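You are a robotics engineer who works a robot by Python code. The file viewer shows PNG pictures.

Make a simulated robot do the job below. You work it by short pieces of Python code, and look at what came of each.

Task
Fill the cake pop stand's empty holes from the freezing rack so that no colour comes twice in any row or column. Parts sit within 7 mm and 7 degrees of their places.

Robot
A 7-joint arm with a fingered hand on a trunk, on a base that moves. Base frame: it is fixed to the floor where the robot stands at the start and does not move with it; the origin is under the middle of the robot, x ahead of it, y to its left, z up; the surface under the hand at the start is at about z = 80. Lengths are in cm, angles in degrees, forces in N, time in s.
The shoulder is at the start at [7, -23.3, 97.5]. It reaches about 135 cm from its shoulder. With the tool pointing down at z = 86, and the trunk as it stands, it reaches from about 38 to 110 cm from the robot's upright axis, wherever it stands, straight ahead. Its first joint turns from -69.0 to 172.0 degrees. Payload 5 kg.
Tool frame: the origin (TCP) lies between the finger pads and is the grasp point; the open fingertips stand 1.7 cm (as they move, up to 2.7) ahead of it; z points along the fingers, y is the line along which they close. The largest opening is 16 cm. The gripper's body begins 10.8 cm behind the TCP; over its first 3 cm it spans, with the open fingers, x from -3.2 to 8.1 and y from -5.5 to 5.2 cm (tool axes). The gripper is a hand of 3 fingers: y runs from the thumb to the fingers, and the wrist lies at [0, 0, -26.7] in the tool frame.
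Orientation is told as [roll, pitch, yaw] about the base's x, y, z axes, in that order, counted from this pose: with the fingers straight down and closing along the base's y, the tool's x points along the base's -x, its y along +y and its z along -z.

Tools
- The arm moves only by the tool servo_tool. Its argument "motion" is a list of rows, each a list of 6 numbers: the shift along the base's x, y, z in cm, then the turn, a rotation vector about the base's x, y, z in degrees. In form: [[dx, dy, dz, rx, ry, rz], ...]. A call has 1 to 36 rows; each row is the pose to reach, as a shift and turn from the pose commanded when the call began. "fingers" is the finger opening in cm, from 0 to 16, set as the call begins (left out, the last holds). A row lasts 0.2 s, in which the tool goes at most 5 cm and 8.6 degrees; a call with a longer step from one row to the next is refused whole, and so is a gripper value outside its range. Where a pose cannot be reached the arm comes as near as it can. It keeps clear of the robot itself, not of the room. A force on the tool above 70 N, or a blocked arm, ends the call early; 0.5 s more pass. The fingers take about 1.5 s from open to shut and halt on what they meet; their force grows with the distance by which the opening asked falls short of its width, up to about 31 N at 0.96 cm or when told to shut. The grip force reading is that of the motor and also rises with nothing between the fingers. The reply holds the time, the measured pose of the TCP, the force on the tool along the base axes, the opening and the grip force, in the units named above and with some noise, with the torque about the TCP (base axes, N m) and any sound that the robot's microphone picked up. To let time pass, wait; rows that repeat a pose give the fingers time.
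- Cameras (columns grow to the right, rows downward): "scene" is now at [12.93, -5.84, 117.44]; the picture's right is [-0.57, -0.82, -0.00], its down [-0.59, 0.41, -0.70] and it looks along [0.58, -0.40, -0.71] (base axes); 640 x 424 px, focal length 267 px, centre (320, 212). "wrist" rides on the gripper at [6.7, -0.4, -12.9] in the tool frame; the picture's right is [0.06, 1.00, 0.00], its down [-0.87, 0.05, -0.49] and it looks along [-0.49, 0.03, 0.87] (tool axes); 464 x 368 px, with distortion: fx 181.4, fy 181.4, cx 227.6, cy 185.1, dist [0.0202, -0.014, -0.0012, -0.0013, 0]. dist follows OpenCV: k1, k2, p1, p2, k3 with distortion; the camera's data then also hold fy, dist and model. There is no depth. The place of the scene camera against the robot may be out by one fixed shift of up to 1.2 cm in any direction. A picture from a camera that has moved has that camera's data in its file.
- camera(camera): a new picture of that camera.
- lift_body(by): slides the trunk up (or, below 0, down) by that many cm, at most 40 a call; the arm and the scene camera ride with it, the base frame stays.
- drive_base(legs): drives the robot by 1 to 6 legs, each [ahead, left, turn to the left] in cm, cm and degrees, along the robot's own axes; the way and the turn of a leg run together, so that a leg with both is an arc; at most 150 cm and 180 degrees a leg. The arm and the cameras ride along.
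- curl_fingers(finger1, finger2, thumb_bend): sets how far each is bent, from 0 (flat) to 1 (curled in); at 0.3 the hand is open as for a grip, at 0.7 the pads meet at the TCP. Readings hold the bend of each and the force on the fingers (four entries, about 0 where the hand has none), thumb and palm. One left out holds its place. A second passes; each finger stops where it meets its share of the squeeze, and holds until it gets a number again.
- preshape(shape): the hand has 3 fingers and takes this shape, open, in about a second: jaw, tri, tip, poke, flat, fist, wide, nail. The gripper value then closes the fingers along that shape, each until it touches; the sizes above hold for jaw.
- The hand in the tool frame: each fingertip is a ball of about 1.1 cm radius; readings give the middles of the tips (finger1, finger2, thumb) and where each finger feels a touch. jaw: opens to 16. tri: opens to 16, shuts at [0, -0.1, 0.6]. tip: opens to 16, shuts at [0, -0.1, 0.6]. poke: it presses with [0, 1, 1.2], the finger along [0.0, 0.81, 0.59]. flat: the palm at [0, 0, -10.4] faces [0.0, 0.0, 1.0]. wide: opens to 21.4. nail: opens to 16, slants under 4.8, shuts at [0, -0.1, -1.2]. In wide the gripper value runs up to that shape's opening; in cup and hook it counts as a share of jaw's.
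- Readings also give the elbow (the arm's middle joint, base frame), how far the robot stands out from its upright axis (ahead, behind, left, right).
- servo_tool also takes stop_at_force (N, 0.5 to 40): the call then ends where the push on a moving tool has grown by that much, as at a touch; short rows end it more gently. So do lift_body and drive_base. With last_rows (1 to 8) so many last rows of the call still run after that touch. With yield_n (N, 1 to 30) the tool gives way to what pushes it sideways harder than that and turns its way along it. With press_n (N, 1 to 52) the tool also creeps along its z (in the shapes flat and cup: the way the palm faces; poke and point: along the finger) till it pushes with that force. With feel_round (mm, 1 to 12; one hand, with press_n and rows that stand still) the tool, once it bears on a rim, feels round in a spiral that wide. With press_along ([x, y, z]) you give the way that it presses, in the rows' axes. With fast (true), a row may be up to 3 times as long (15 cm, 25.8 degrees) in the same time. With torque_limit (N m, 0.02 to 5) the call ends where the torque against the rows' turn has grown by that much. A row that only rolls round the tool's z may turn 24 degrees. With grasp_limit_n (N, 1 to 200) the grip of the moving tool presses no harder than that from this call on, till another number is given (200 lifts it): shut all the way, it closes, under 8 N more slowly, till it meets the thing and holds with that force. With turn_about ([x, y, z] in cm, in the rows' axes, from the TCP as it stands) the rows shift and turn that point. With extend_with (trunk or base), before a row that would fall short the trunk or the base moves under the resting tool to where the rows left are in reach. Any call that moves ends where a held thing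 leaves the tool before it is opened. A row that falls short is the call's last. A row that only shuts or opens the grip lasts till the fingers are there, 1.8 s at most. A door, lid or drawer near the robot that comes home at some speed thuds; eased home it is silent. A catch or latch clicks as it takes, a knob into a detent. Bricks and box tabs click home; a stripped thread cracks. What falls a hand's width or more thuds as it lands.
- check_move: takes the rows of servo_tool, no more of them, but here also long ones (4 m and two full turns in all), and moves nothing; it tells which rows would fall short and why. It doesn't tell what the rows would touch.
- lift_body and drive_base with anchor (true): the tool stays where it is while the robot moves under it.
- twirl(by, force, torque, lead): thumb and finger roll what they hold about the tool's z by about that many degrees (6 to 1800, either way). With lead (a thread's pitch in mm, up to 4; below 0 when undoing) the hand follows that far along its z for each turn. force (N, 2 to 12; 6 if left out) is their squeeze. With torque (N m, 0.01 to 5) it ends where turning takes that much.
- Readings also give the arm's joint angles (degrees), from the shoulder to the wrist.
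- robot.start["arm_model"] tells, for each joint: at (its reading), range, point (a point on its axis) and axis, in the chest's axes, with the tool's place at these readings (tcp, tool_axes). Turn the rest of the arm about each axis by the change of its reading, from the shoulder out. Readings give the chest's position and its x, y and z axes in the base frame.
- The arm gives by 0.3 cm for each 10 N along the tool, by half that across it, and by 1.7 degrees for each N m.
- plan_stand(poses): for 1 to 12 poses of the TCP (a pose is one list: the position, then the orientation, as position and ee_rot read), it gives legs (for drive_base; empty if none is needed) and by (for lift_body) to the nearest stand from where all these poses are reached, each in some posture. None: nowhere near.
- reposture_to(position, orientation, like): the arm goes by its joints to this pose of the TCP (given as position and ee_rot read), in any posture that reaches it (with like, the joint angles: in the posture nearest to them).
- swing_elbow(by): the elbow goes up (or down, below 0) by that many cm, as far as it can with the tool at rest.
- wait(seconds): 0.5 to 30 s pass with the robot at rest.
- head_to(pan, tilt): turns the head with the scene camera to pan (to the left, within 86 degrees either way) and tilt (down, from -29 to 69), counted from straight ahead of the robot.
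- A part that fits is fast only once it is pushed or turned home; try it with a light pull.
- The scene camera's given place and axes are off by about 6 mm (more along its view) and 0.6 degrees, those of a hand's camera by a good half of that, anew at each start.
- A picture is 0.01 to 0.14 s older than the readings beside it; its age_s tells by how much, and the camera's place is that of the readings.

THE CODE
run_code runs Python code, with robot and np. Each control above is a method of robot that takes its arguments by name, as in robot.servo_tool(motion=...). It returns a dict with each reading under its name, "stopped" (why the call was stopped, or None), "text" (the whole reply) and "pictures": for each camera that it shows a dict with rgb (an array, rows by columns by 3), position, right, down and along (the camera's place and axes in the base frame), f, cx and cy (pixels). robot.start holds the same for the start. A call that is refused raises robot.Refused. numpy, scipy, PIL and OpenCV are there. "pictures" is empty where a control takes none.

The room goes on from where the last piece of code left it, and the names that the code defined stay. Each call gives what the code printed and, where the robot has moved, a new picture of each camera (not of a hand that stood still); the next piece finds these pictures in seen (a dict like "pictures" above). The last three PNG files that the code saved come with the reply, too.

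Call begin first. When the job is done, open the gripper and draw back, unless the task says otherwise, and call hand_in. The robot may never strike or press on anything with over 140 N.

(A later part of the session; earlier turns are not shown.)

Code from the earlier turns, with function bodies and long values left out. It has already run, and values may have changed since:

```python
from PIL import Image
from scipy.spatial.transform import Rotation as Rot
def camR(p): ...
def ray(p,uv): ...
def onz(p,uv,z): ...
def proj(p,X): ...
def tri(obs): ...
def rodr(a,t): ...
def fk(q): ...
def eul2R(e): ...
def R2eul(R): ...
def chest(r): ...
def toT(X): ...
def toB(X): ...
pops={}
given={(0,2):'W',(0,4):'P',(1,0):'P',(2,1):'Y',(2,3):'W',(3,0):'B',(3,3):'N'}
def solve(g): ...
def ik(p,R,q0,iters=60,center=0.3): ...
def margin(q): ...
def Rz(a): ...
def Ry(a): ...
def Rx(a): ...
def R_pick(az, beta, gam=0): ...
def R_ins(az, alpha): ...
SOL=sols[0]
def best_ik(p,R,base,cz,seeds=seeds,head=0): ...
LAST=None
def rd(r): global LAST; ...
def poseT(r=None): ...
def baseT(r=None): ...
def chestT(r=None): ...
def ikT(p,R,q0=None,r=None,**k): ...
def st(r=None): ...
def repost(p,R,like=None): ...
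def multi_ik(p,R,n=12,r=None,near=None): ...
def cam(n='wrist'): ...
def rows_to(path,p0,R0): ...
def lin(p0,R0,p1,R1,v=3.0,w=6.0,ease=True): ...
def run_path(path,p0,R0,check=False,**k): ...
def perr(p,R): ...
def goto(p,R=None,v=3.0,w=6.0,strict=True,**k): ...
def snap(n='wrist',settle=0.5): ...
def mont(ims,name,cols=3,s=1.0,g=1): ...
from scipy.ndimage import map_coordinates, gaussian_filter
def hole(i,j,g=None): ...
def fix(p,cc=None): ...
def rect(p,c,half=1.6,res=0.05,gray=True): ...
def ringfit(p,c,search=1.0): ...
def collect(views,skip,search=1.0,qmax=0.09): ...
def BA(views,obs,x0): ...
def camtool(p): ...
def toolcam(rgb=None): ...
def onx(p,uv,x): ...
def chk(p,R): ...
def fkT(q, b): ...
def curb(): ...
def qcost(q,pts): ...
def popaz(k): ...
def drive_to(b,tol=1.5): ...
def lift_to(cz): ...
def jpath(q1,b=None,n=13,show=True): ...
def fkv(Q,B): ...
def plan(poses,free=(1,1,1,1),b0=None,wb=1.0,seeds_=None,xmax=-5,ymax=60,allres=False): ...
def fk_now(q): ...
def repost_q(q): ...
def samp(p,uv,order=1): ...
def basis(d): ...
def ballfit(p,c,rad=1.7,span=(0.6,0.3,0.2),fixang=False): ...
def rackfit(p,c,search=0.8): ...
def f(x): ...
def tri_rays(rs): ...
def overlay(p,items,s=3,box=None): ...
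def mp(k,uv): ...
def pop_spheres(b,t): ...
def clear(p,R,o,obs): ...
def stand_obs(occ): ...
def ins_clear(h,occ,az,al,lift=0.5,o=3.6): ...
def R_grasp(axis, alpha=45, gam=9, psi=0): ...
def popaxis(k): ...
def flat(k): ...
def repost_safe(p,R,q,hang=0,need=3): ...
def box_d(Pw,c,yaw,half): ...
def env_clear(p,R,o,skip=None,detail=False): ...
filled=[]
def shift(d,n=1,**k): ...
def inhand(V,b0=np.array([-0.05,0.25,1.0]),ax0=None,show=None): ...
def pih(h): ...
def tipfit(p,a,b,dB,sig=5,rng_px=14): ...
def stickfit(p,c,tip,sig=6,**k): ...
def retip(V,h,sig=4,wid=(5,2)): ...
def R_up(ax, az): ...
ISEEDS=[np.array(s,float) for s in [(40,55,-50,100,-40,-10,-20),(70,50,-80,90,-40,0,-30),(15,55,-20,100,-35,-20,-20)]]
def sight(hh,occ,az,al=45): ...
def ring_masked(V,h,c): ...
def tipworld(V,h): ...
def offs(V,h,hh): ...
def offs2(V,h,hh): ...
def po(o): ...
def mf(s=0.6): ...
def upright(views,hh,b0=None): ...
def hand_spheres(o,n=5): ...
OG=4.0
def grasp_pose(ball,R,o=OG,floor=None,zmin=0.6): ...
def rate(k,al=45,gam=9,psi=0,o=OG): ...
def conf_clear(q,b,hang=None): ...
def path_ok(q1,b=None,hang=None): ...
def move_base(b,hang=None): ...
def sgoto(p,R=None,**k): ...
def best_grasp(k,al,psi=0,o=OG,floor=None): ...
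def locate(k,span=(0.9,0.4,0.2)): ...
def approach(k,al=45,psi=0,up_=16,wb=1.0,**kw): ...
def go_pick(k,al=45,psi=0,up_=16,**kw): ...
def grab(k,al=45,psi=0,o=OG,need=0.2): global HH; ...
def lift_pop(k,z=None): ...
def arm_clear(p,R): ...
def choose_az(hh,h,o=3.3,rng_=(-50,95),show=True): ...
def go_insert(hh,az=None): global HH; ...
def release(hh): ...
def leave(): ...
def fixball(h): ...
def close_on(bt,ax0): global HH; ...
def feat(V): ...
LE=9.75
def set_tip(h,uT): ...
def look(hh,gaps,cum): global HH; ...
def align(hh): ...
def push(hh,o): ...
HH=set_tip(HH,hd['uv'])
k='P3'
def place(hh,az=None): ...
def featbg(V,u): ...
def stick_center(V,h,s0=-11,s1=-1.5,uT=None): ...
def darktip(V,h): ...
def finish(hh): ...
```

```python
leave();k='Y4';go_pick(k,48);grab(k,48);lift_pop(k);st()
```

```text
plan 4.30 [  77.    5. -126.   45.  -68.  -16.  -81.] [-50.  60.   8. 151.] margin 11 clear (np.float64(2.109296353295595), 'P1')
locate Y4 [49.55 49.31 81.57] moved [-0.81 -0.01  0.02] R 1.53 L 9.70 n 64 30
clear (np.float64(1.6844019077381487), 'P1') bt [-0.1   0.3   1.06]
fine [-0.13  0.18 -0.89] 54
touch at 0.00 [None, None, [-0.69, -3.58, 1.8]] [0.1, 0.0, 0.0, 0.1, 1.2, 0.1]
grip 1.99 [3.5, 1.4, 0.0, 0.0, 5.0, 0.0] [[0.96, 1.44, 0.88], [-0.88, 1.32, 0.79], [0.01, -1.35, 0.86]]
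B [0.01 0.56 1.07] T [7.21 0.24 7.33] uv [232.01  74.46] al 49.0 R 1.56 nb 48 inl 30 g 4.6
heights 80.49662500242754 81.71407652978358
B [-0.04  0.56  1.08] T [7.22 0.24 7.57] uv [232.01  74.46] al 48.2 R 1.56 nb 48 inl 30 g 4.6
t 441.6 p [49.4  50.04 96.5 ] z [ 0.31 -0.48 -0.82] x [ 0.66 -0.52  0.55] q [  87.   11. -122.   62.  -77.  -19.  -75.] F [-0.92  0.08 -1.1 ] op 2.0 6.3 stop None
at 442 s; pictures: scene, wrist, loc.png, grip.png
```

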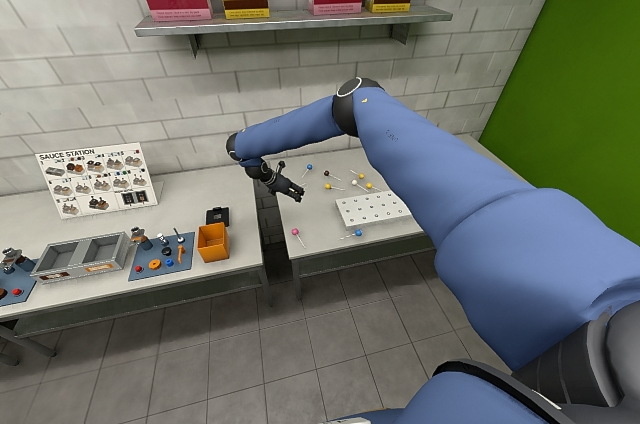

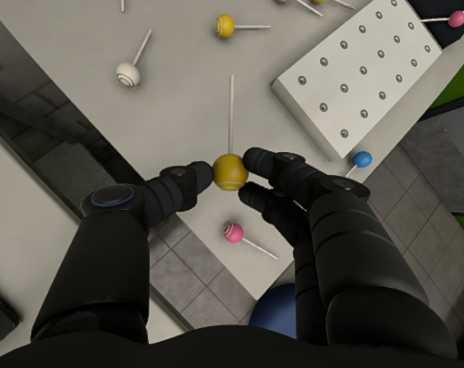

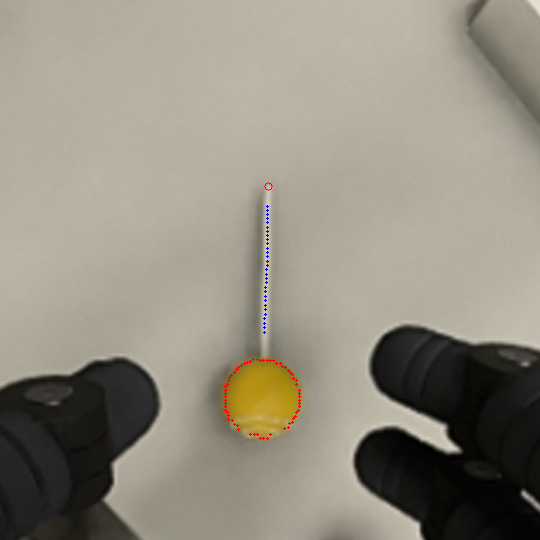

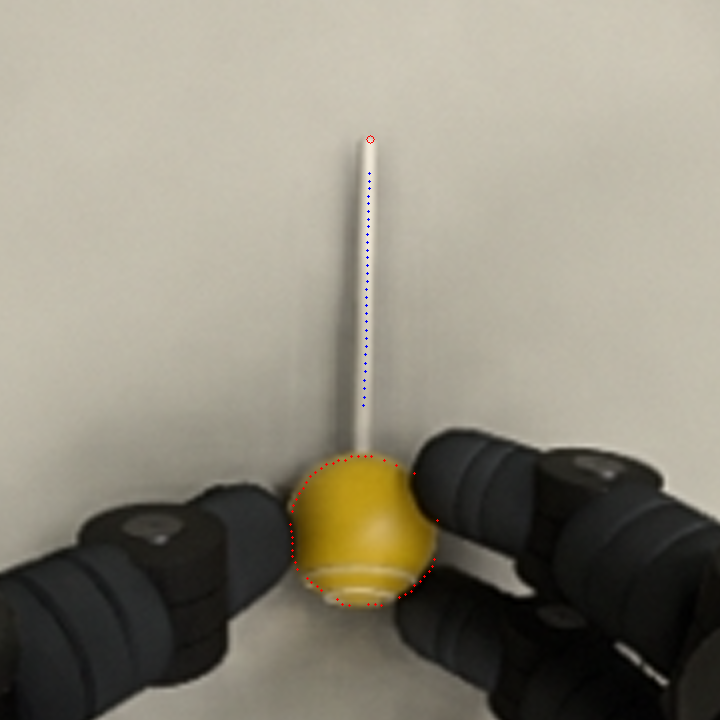

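```python
def rise(z=110):
    p0,R0=poseT()
    if p0[2]>z-2: return
    rv=np.cross(R0[:,2],[0,0,-1.]);a=np.arcsin(min(1,np.linalg.norm(rv)));rv=rv/(np.linalg.norm(rv)+1e-9)*a
    best=None
    for f_ in (0,0.4,0.7,1.0,1.3):
        R=Rot.from_rotvec(rv*f_).as_matrix()@R0;p=np.r_[p0[:2],z];q,e=ikT(p,R,center=0.1);m=min(margin(q),18)-f_ if e<0.2 else -99
        if (best is None or m>best[0]) and chk(p,R).startswith('every'): best=(m,p,R)
    goto(best[1],best[2])
def place(hh,az=None):
    assert SOL[hh]==k[0] and hh not in filled and hh not in given
    rise();o=go_insert(hh,az);dep=push(hh,o)
    assert dep>2.2,'not in'
    release(hh)
place((4,4))
```

```text
az 25 clear 1.41 sight 5.78
plan 0.51 [ 56.  63. -63.  44. -39.  24. -33.] [-37.  31.   6. 148.] margin 34
 d [ 0.15  0.11 -1.92] e 0.00 q 0.05 n 2 wd 4.9 jump [-0.71 -1.39] ax [-0.01 -0.01]
 d [-0.1  -0.03 -1.95] e -0.03 q 0.05 n 2 wd 4.9 jump [-0.06  0.02] ax [-0.  0.]
 d [ 0.12  0.08 -1.67] e 0.02 q 0.05 n 2 wd 4.9 jump [-0.01  0.01] ax [0. 0.]
 d [-0.09  0.   -1.4 ] e -0.00 q 0.05 n 2 wd 4.9 jump [0.02 0.01] ax [ 0. -0.]
 d [-0.06 -0.04 -1.42] e -0.06 q 0.05 n 2 wd 4.9 jump [-0.02 -0.02] ax [ 0. -0.]
 d [ 0.03 -0.06 -1.42] e -0.03 q 0.05 n 2 wd 4.9 jump [0.01 0.02] ax [ 0. -0.]
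 d [ 0.05  0.04 -1.42] e -0.00 q 0.05 n 2 wd 4.8 jump [0.01 0.04] ax [0. 0.]
 d [ 0.06  0.05 -1.42] e -0.00 q 0.05 n 2 wd 4.9 jump [-0.02 -0.06] ax [ 0. -0.]
 d [-0.07 -0.01 -1.42] e 0.02 q 0.05 n 2 wd 4.9 jump [0.03 0.03] ax [0. 0.]
 depth 1.01 [-0.08  0.12 -0.24] False
 depth 2.69 [-0.86  0.07 -0.7 ] True
stands (4, 4) (array([ 0.05, -0.17,  7.11]), array([0.09, 0.15, 0.08]))
at 483 s; pictures: scene, wrist, al.png, in.png, out.png
```

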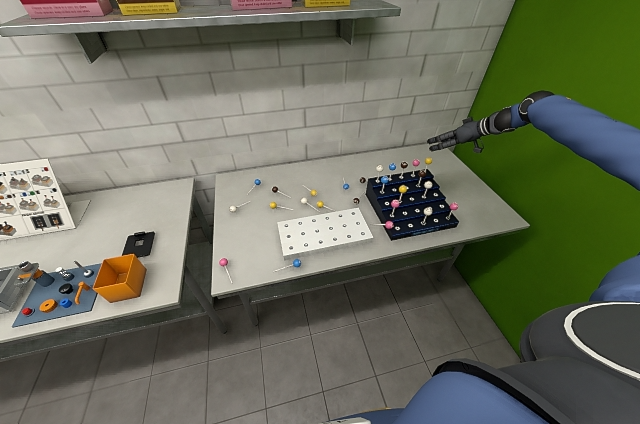

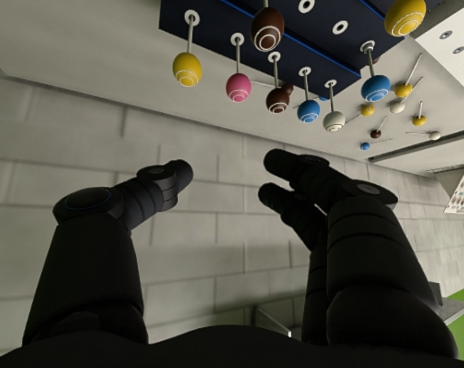

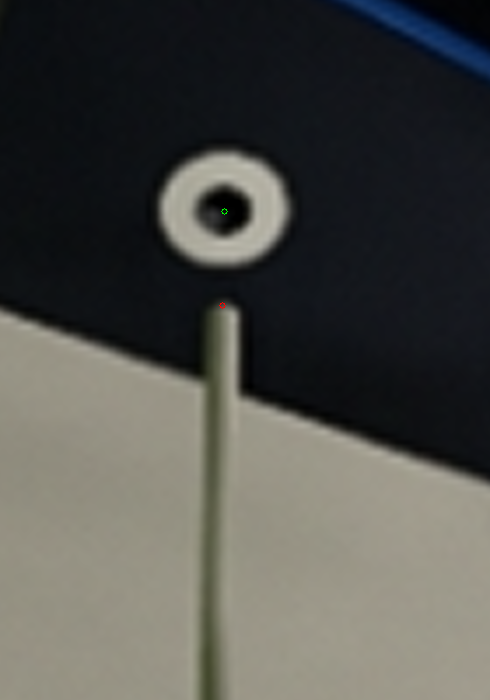

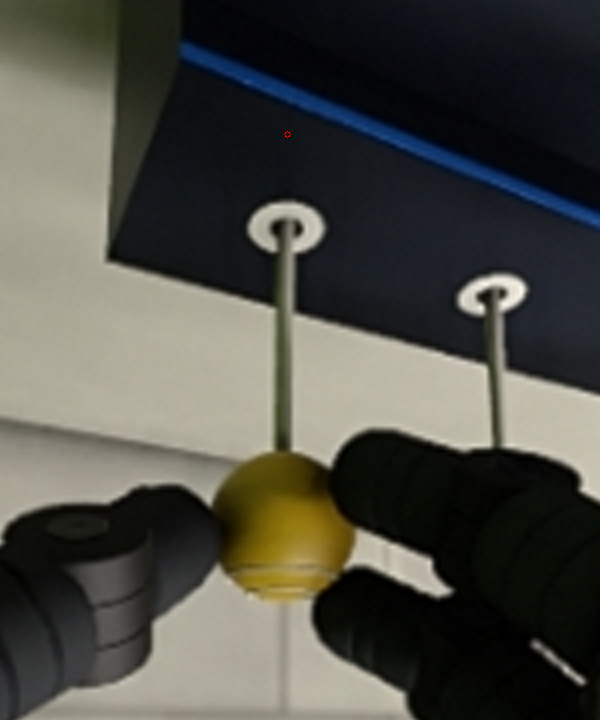

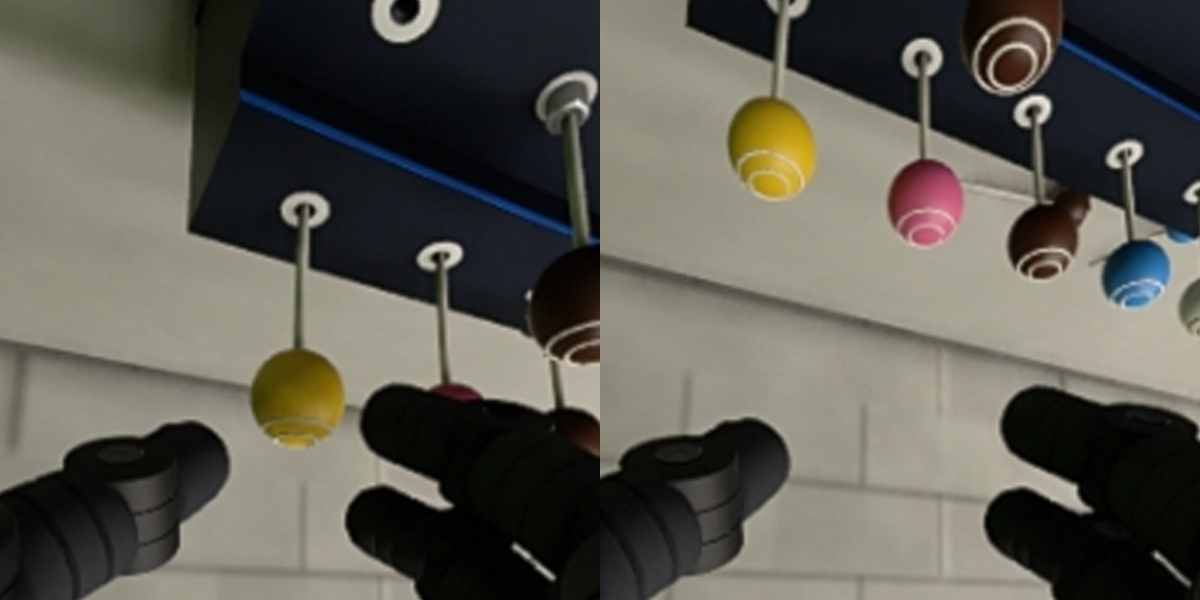

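```python
def align(hh):
    gaps=[];cum=0;o=look(hh,gaps,cum)
    rv=np.degrees(np.cross(o['ax'],[0,0,-1.]));p0,R0=poseT()
    if np.linalg.norm(rv)>0.9:
        dR=Rot.from_rotvec(np.radians(rv)).as_matrix();t=R0@HH['T'];d=t-dR@t+[o['d'][0],o['d'][1],0]
        rd(robot.servo_tool(motion=[[float(x) for x in np.r_[toB(d),toB(rv)]*s] for s in (0.5,1)]));o=look(hh,gaps,cum)
    want=1.3/o['tan'];dz=want+o['d'][2]
    for part in (0.5,0.5):
        shift([o['d'][0]*0.7,o['d'][1]*0.7,dz*part],2);cum+=dz*part;o=look(hh,gaps,cum)
    for it in range(6):
        if np.hypot(*o['d'][:2])<0.065: break
        g=0.55 if np.hypot(*o['d'][:2])<0.2 else 0.85
        shift([o['d'][0]*g,o['d'][1]*g,0],1);o=look(hh,gaps,cum)
    Image.fromarray(overlay(o['V'],[(HH['uv'],(255,0,0),3),(o['uv'],(0,255,0),3)],5,(200,30,270,130))).save('al.png')
    assert np.hypot(*o['d'][:2])<0.12
    return o
leave();k='P1';go_pick(k,45,up_=14,wb=0.6);grab(k,45);lift_pop(k);st()
```

```text
plan 0.42 [  96.    7. -123.  100.  -55.   39.   78.] [ -5.  35.   8. 132.] margin 23 clear (np.float64(15.860054625641272), 'rack')
locate P1 [41.47 51.93 81.57] moved [-0.85  0.31  0.02] R 1.54 L 9.70 n 61 30
clear (np.float64(15.983536620645523), 'B4') bt [-0.1  0.3  1.1]
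fine [-0.13 -0.07 -0.76] 57
touch at 0.05 [None, None, [-0.66, -3.6, 1.8]] [0.0, 0.0, 0.0, 0.0, 0.3, 0.0]
grip 2.29 [1.2, 2.0, 0.0, 0.0, 3.2, 0.0] [[0.82, 1.29, 0.77], [-0.96, 1.42, 0.8], [0.02, -1.36, 0.7]]
B [-0.03  0.38  1.06] T [6.68 0.46 7.84] uv [233.76  81.2 ] al 44.7 R 1.45 nb 45 inl 30 g 4.9
heights 80.38211139771326 81.71378232630255
B [-0.11  0.38  1.01] T [6.69 0.47 8.  ] uv [233.76  81.2 ] al 44.2 R 1.45 nb 45 inl 30 g 4.9
t 512.9 p [42.16 51.54 96.62] z [-0.61 -0.08 -0.79] x [-0.72 -0.35  0.6 ] q [ 107.    9. -116.  107.  -58.   47.   84.] F [-0.07  0.07 -0.3 ] op 2.29 4.4 stop None
at 513 s; pictures: scene, wrist, loc.png, grip.png
```

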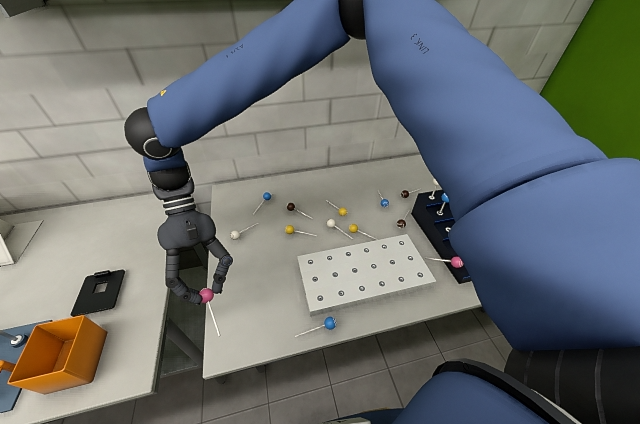

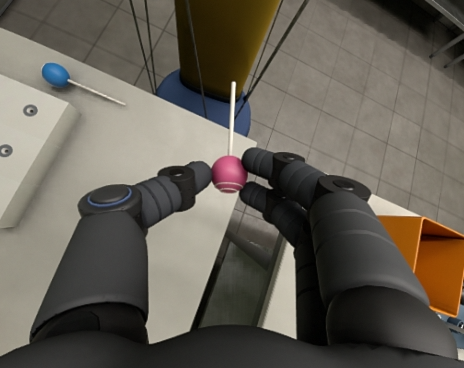

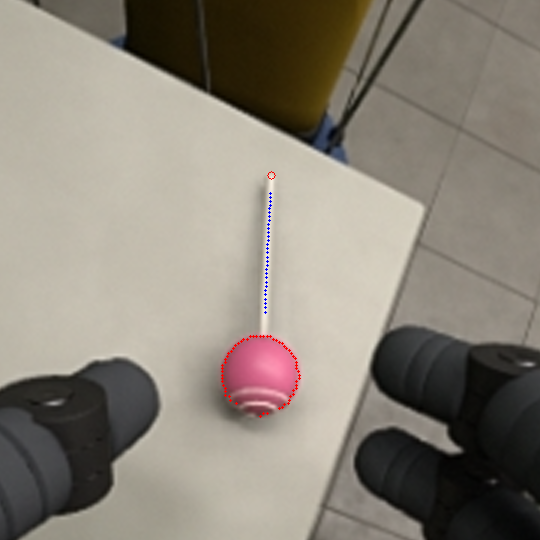

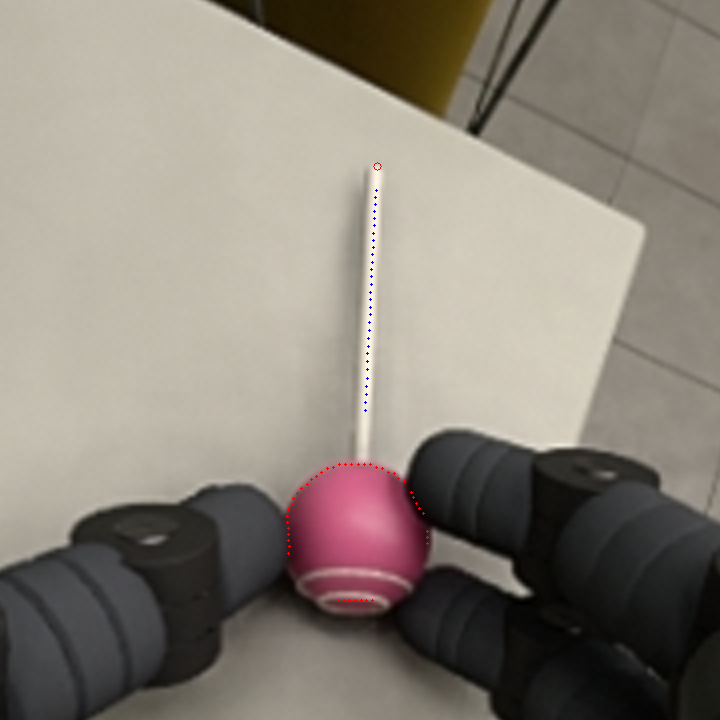

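```python
place((3,1))
```

```text
az 20 clear 0.86 sight 0.71
plan 0.46 [-26.  62.  19. 109. -44. -12. -25.] [-11.  33.   3. 148.] margin 27
 d [ 0.14  0.23 -1.89] e 0.00 q 0.05 n 2 wd 4.6 jump [-1.   -1.05] ax [-0.01 -0.01]
 d [ 0.02  0.11 -1.92] e -0.03 q 0.05 n 2 wd 4.6 jump [-0.03 -0.01] ax [ 0. -0.]
 d [-0.1   0.01 -1.72] e 0.00 q 0.04 n 2 wd 4.9 jump [-0.4   1.46] ax [ 0.02 -0.  ]
 d [-0.17 -0.02 -1.52] e 0.00 q 0.05 n 2 wd 4.6 jump [-0.21  0.35] ax [ 0.02 -0.  ]
 d [-0.06 -0.02 -1.52] e -0.01 q 0.04 n 2 wd 4.6 jump [-0.02 -0.02] ax [ 0.02 -0.  ]
 depth 0.75 [-0.    0.39 -0.22] False
 depth 2.66 [0.48 0.12 0.77] True
stands (3, 1) (array([0.09, 0.29, 7.02]), array([0.06, 0.13, 0.08]))
at 555 s; pictures: scene, wrist, al.png, in.png, out.png
```

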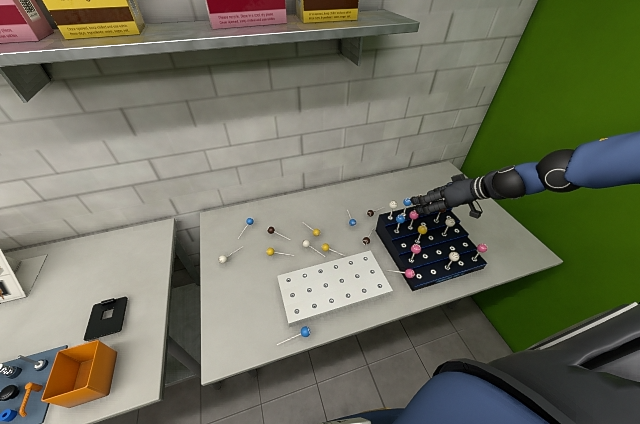

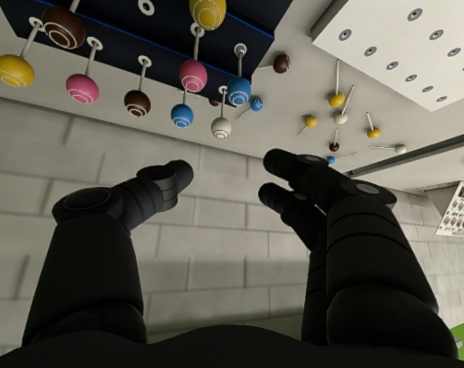

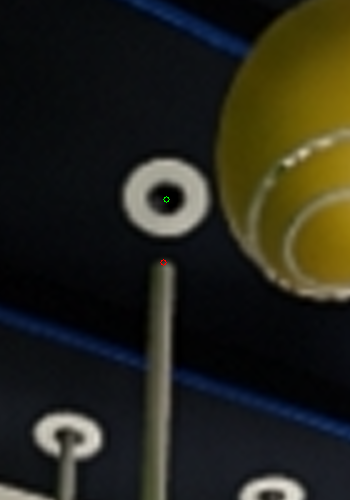

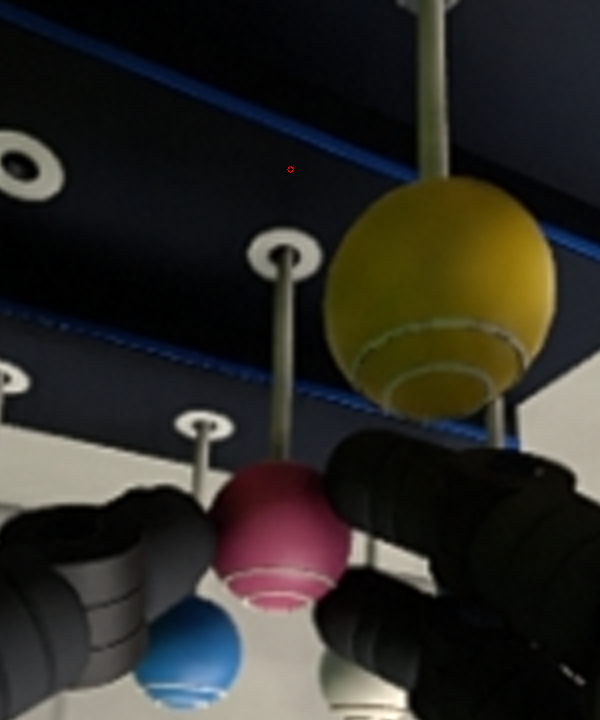

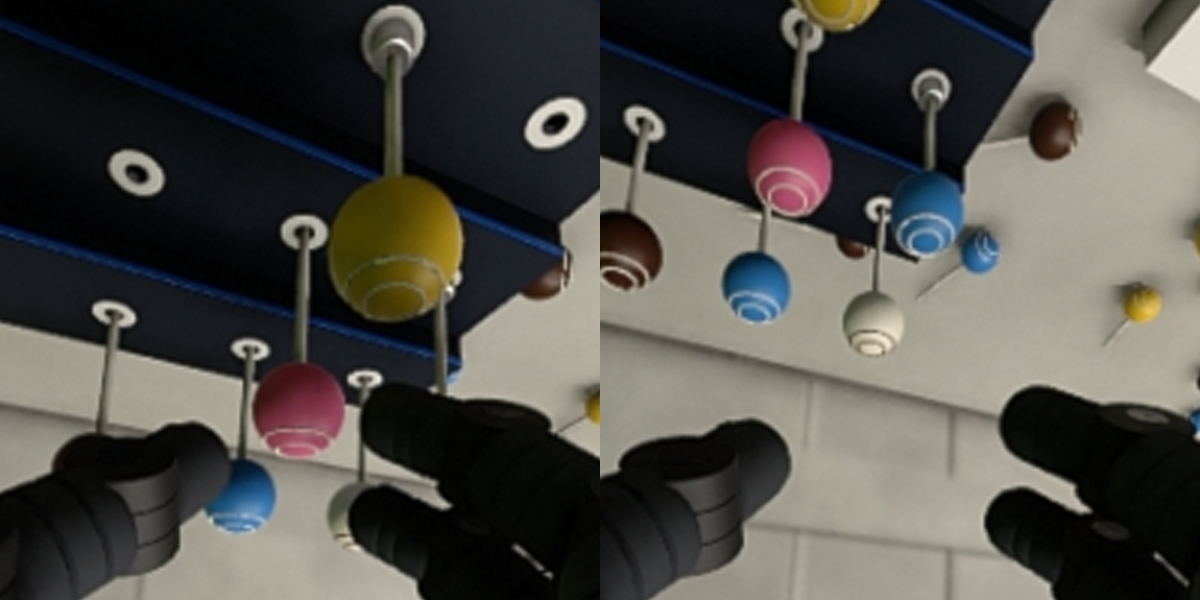

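```python
def best_grasp(k,al,psi=0,o=OG,floor=None):
    best=None
    for gam in range(-20,31):
        R=R_grasp(popaxis(k),al,gam,psi);p,bt=grasp_pose(pops[k]['ball'],R,o,floor);c=bt[2]+0.004*abs(gam)
        if best is None or c<best[0]: best=(c,R,p,bt)
    return best[1:]
def option(k,hh,al,psi,o=OG):
    R,pg,bt=best_grasp(k,al,psi,o);cl=min(env_clear(pg+[0,0,dz],R,o,k) for dz in (0,1.5,3,6))
    ax=R.T@popaxis(k);B=np.array([-0.1,0.4,1.0]);print(k,hh,al,psi,'pick %.2f %s bz %.2f arm %.1f'%(cl[0],cl[1],bt[2],arm_clear(pg,R)),end=' ')
    choose_az(hh,dict(B=B,ax=ax,T=B+ax*LE))
for psi in (-20,-10,0,10,20): option('Y2',(3,2),45,psi)
option('Y2',(3,2),45,0,3.6)
for psi in (-10,0,10): option('W2',(3,4),55,psi)
```

```text
Y2 (3, 2) 45 -20 pick 0.76 W2 bz 1.11 arm 10.2 az 40 clear 1.09 sight 1.14
Y2 (3, 2) 45 -10 pick 0.45 W2 bz 1.11 arm 10.8 az 55 clear 0.88 sight 1.29
Y2 (3, 2) 45 0 pick 0.21 W2 bz 1.13 arm 11.5 az 60 clear 0.68 sight 1.25
Y2 (3, 2) 45 10 pick -0.02 W2 bz 1.15 arm 12.6 az -5 clear 0.44 sight 3.67
Y2 (3, 2) 45 20 pick -0.22 W2 bz 1.19 arm 14.3 az 0 clear 0.48 sight 3.72
Y2 (3, 2) 45 0 pick 0.29 W2 bz 1.12 arm 11.6 az 60 clear 0.68 sight 1.25
W2 (3, 4) 55 -10 pick 0.92 Y2 bz 0.96 arm 36.7 az 45 clear 1.28 sight 5.78
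W2 (3, 4) 55 0 pick 0.65 Y2 bz 0.97 arm 36.1 az 30 clear 1.30 sight 5.78
W2 (3, 4) 55 10 pick 0.44 Y2 bz 0.99 arm 35.1 az 25 clear 1.50 sight 5.78
at 555 s; pictures: none, as the robot has not moved
```

```python
def leave():
    p0,R0=poseT();sgoto([p0[0],p0[1],max(p0[2],111)],R0)
    for p in ([58,-6,112],[62,-10,112],[66,-12,112],[70,-14,113]):
        if chk(p,R_ins(25,35)).startswith('every'): return goto(p,R_ins(25,35))
    raise RuntimeError('leave')
leave();k='Y2';go_pick(k,45,-20);grab(k,45,-20,3.8);lift_pop(k);st()
```

```text
plan 0.31 [ 29.  50. -39.  77. -42. -15. 130.] [-18.  54.   2. 151.] margin 29 clear (np.float64(0.758390342172117), 'W2')
locate Y2 [73.14  9.53 81.57] moved [-0.15 -0.17  0.02] R 1.52 L 9.68 n 67 30
clear (np.float64(0.9656481834133281), 'W2') bt [-0.1   0.3   1.08]
fine [-0.08 -0.12 -0.8 ] 64
touch at 0.05 [None, None, [-0.77, -3.55, 1.87]] [0.0, 0.0, 0.0, 0.1, 0.6, 0.0]
grip 2.16 [2.9, 1.3, 0.0, 0.0, 4.1, 0.0] [[0.99, 1.48, 0.98], [-0.87, 1.46, 0.83], [0.07, -1.32, 0.72]]
B [-0.02  0.45  1.06] T [6.45 2.63 7.75] uv [255.43  85.71] al 45.6 R 1.52 nb 48 inl 30 g 5.9
heights 80.39946022625954 81.70785507954906
B [-0.07  0.45  1.05] T [6.45 2.65 7.95] uv [255.43  85.71] al 44.9 R 1.52 nb 48 inl 30 g 5.9
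t 582.1 p [72.53  9.63 96.56] z [ 0.52  0.28 -0.8 ] x [0.55 0.6  0.58] q [ 30.  57. -32.  90. -54. -18. 141.] F [-0.49  0.64  0.1 ] op 2.16 6.2 stop None
at 582 s; pictures: scene, wrist, loc.png, grip.png
```

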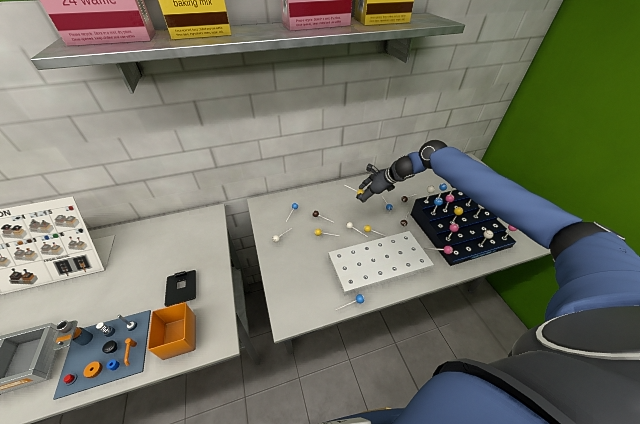

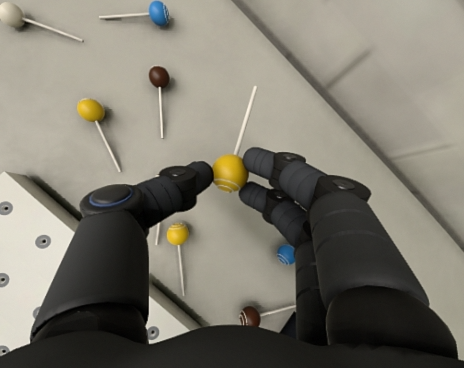

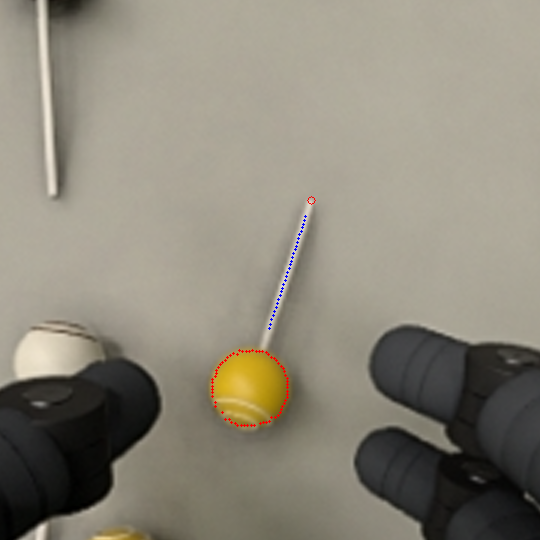

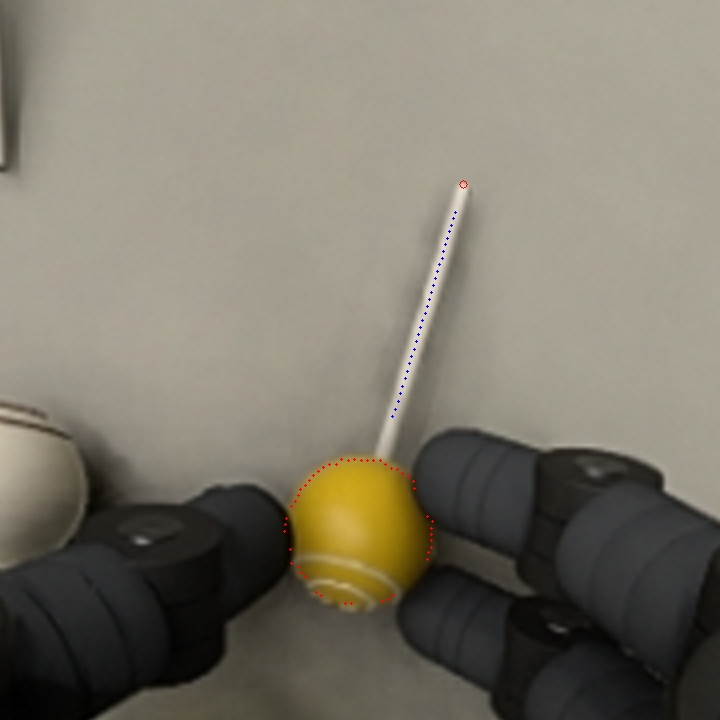

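```python
place((3,2))
```

```text
az 45 clear 1.10 sight 1.36
plan 0.28 [ 66.  63. -89.  45. -42.  45. -71.] [-24.  48.  -2. 151.] margin 29
 d [ 0.02  0.26 -1.89] e 0.00 q 0.06 n 0 wd 4.4 jump [ 1.33 -1.21] ax [-0.02 -0.01]
 d [ 0.04 -0.14 -1.95] e -0.06 q 0.06 n 0 wd 4.4 jump [-0.88  1.57] ax [0.01 0.02]
 d [-0.03 -0.17 -1.73] e 0.02 q 0.06 n 1 wd 4.3 jump [ 0.02 -0.01] ax [0.01 0.02]
 d [-0.01  0.04 -1.55] e -0.08 q 0.06 n 0 wd 4.4 jump [-0.03  0.02] ax [0.01 0.02]
 depth 1.16 [-0.49  0.26 -0.43] False
 depth 2.75 [-0.32 -0.4   1.45] False
stands (3, 2) (array([-0.32, -0.16,  6.82]), array([0.01, 0.01, 0.  ]))
at 621 s; pictures: scene, wrist, al.png, in.png, out.png
```

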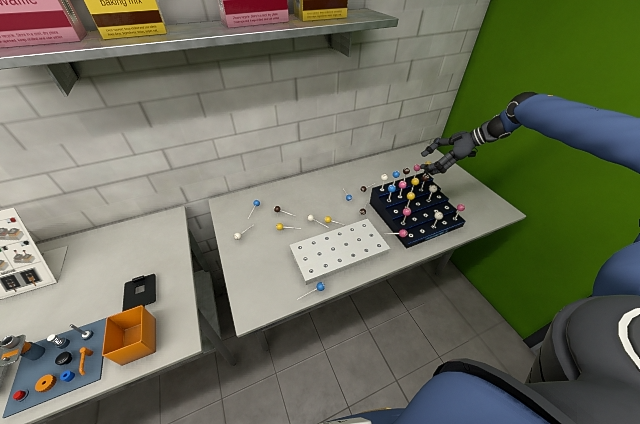

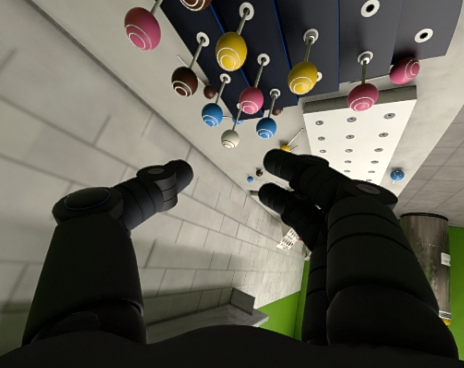

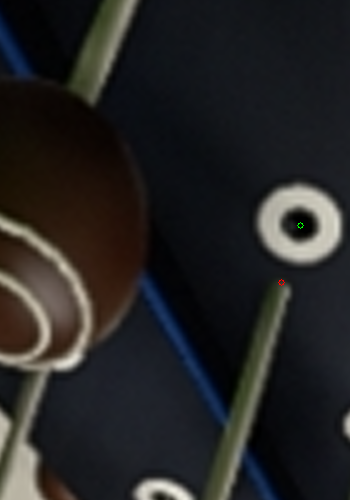

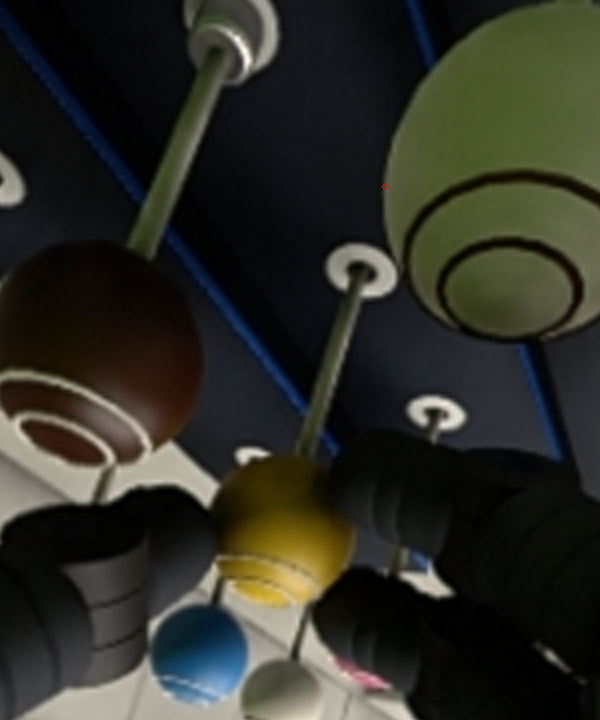

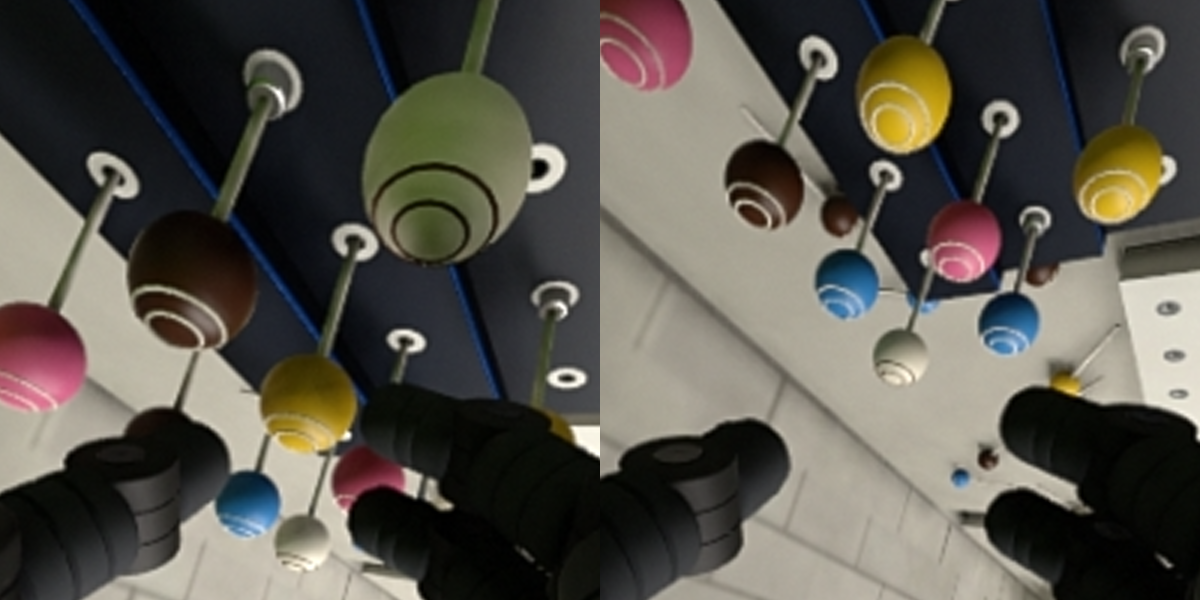

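```python
leave();k='W2'
for al in (52,56,60): approach(k,al,0,up_=11,wb=0.4)
go_pick(k,56,up_=11,wb=0.4);st()
```

```text
plan 3.13 [  83.   26. -131.   68.  -64.   36.   37.] [ -5.  -4.  37. 151.] margin 13 clear (np.float64(3.076492912333159), 'Y1')
plan 2.36 [  84.   26. -129.   71.  -62.   30.   40.] [ -5.  -4.  35. 151.] margin 15 clear (np.float64(3.082983287671483), 'Y1')
plan 1.80 [  84.   23. -128.   73.  -61.   25.   42.] [ -5.  -2.  30. 151.] margin 17 clear (np.float64(3.087299673244186), 'Y1')
plan 2.36 [  84.   26. -129.   71.  -62.   30.   40.] [ -5.  -4.  35. 151.] margin 15 clear (np.float64(3.082983287671483), 'Y1')
Traceback (most recent call last):
  File "code65", line 4, in <module>
    go_pick(k,56,up_=11,wb=0.4);st()
    ~~~~~~~^^^^^^^^^^^^^^^^^^^^
  File "code46", line 51, in go_pick
    move_base(b)
    ~~~~~~~~~^^^
  File "code46", line 20, in move_base
    w=min(min(conf_clear(q,cb+(m-cb)*s,hang),conf_clear(q,m+(e-m)*s,hang)) for s in np.linspace(0,1,15));assert w>2.5,('drive sweep',w)
                                                                                                                ^^^^^
AssertionError: ('drive sweep', np.float64(-3.8299476020217584))
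at 625 s; pictures: scene, wrist
```

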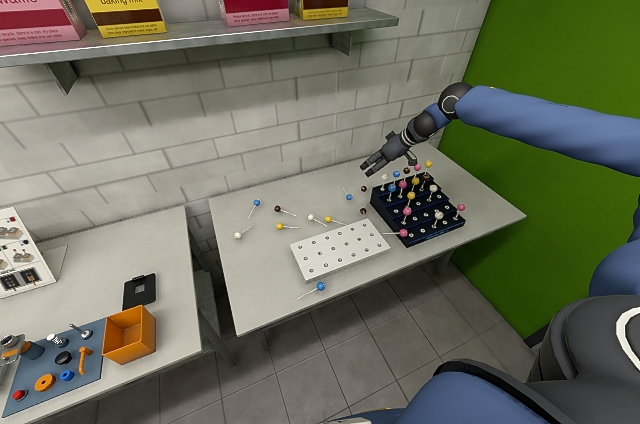

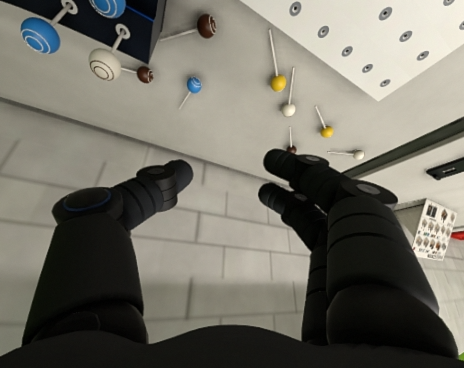

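```python
def seg_clear(q0,q1,b0,b1,hang,n=15): return min(conf_clear(q0+(q1-q0)*s,b0+(b1-b0)*s,hang) for s in np.linspace(0,1,n))
def drive_opts(q,b,hang):
    cb=curb();up_=cb.copy();up_[3]=max(cb[3],b[3]);end=np.r_[b[:3],up_[3]];out=[]
    for order in (0,1):
        m=np.r_[b[:2],up_[2:]] if order==0 else np.r_[up_[:2],b[2],up_[3]]
        out.append((min(seg_clear(q,q,cb,up_,hang,3),seg_clear(q,q,up_,m,hang),seg_clear(q,q,m,end,hang),seg_clear(q,q,end,np.array(b,float),hang,3)),order))
    return max(out,key=lambda x:min(x[0],6)-0.1*x[1])
def repost_chain(q1):
    qa=np.array(LAST['joint angles']);n=max(1,int(np.ceil(np.abs(q1-qa)[:6].max()/50)))
    for s in np.arange(1,n+1)/n:
        try: repost_q(qa+(q1-qa)*s)
        except robot.Refused:
            qb=np.array(LAST['joint angles']);qc=qa+(q1-qa)*s
            for u in (1/3,2/3,1): repost_q(qb+(qc-qb)*u)
        if LAST['stopped']: print(LAST['text']);raise RuntimeError('stopped')
def move_base(b,hang=None,qn=None):
    b=np.array(b,float);q=np.array(LAST['joint angles']);cb=curb()
    cands=[q]+[np.r_[c,q[6] if qn is None else qn[6]] for c in [(98,24,-114,108,-57,3),(75,50,-85,115,-55,-15),(105,20,-118,100,-60,20)]]
    for i,qi in enumerate(cands):
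        w,order=drive_opts(qi,b,hang);w0=seg_clear(q,qi,cb,cb,hang) if i else 9
        w1=seg_clear(qi,qn,b,b,hang) if qn is not None else 9
        if w>3 and w0>3 and w1>2.2: break
    else: raise RuntimeError('no safe transit')
    print('transit',i,order,'%.1f %.1f %.1f'%(w0,w,w1))
    if i: repost_chain(qi)
    if b[3]>curb()[3]: lift_to(b[3])
    if order==1: drive_to(np.r_[curb()[:2],b[2]],tol=3)
    drive_to(b,tol=3)
    if b[3]<curb()[3]-2: lift_to(b[3])
def go_pick(k,al=45,psi=0,up_=16,**kw):
    R,pg,qs,b=approach(k,al,psi,up_,**kw)
    move_base(b,None,qs[1])
    repost_safe(pg+[0,0,up_],R,qs[1],need=2)
    sgoto(pg-R[:,2]*3+[0,0,4],R,fingers=5.5)
    return locate(k)
go_pick(k,56,up_=12,wb=0.4);st()
```

```text
plan 2.40 [  84.   26. -130.   71.  -62.   30.   40.] [ -5.  -4.  35. 151.] margin 15 clear (np.float64(3.082983287671483), 'Y1')
transit 1 0 13.6 8.2 5.6
locate W2 [68.59 15.5  81.57] moved [-0.2   0.1   0.02] R 1.62 L 9.65 n 51 30
t 638.6 p [70.52 15.67 89.1 ] z [-0.41 -0.18 -0.89] x [-0.68 -0.59  0.43] q [  88.   28. -128.   74.  -67.   31.   40.] F [-0.28 -0.28 -0.1 ] op 5.52 0.0 stop None
at 639 s; pictures: scene, wrist, loc.png
```

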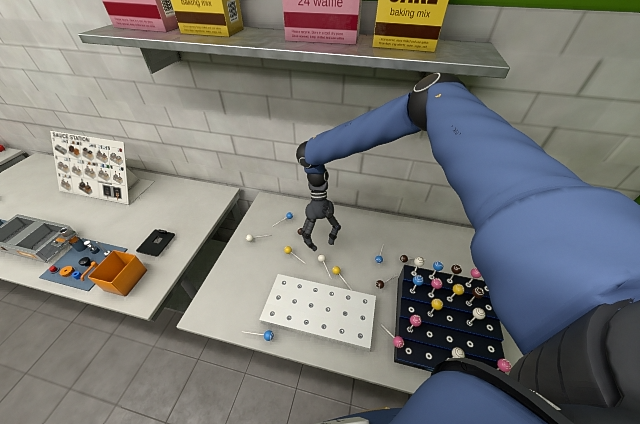

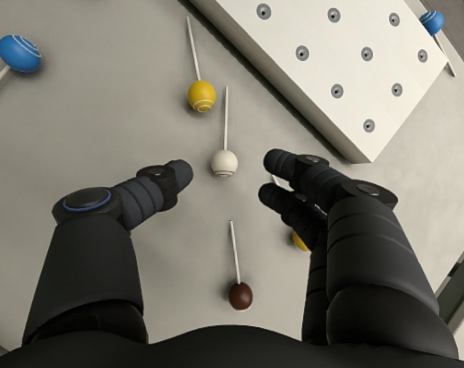

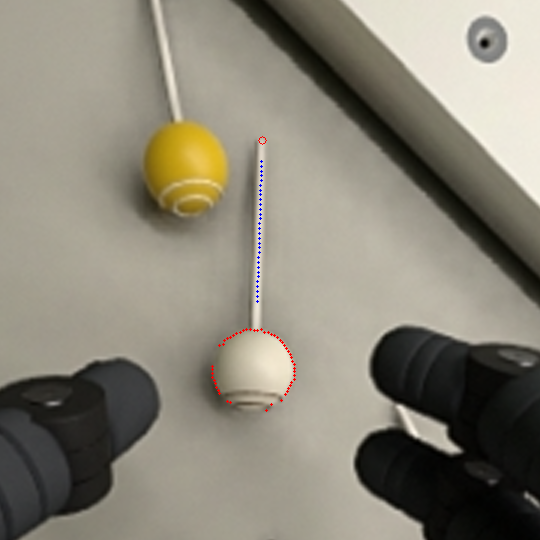

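```python
def go_insert(hh,az=None):
    h=HH
    if az is None:
        az,c=choose_az(hh,h);assert c>0.3
    R=R_up(h['ax'],az);ph=hole(*hh)-R@h['T'];high=np.r_[ph[:2],113.]
    cb=curb();b0=0.5*(np.array([-28,30,0,150.])+cb);b0[2]=0;b0[3]=max(b0[3],146)
    c,qs,b=plan([(ph-[0,0,2],R),(high,R)],seeds_=ISEEDS,wb=1.2,b0=b0);print('plan %.2f'%c,np.round(qs[0]),np.round(b),'margin %d'%min(margin(q) for q in qs))
    move_base(b,h['T'],qs[1])
    for mid in ([60,-4,112.],[64,-8,113.],[68,-10,114.],[62,-16,116.],[72,-12,114.]):
        q,e=ikT(np.array(mid),R,q0=qs[1],center=0.05)
        if e<0.2 and margin(q)>10 and path_ok(q,hang=h['T'])>2.5: break
    repost_safe(np.array(mid),R,q,hang=h['T'],need=2.5)
    sgoto(high,R);sgoto(ph+[0,0,5],R);goto(ph+[0,0,1.9],R,v=1.5)
    return align(hh)
def lift_pop(k,z=None):
    shift([0,0,2],4);p0,R0=poseT()
    for dz in (12,9,7):
        if chk(p0+[0,0,dz],R0).startswith('every'): break
    sgoto(p0+[0,0,dz],R0)
    ff=LAST['finger forces'];assert min(ff[0],ff[1],ff[4])>0.5,ff
    del pops[k]
grab(k,56);lift_pop(k);place((3,4))
```

```text
clear (np.float64(2.8637171021973953), 'Y1') bt [-0.1   0.3   0.92]
fine [ 0.16  0.11 -0.79] 56
touch at 0.00 [None, None, [-0.76, -3.64, 1.82]] [0.0, 0.1, 0.0, 0.1, 0.8, 0.0]
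grip 2.26 [2.1, 2.3, 0.0, 0.0, 4.5, 0.0] [[0.92, 1.57, 0.66], [-0.86, 1.4, 0.79], [0.03, -1.41, 0.64]]
B [0.02 0.43 1.  ] T [8.01 0.39 6.22] uv [234.73  63.23] al 56.8 R 1.61 nb 42 inl 30 g 4.8
heights 80.41429518980985 81.63683515890477
B [-0.01  0.43  1.03] T [8.04 0.4  6.53] uv [234.73  63.23] al 55.7 R 1.61 nb 42 inl 30 g 4.8
az 25 clear 1.34 sight 5.78
plan 0.10 [  3.  60. -11.  93. -34.  -1. -36.] [-21.  14.  -2. 151.] margin 41
Traceback (most recent call last):
  File "code67", line 23, in <module>
    grab(k,56);lift_pop(k);place((3,4))
                           ~~~~~^^^^^^^
  File "code59", line 13, in place
    rise();o=go_insert(hh,az);dep=push(hh,o)
             ~~~~~~~~~^^^^^^^
  File "code67", line 9, in go_insert
    move_base(b,h['T'],qs[1])
    ~~~~~~~~~^^^^^^^^^^^^^^^^
  File "code66", line 24, in move_base
    else: raise RuntimeError('no safe transit')
          ^^^^^^^^^^^^^^^^^^^^^^^^^^^^^^^^^^^^^
RuntimeError: no safe transit
at 653 s; pictures: scene, wrist, grip.png
```

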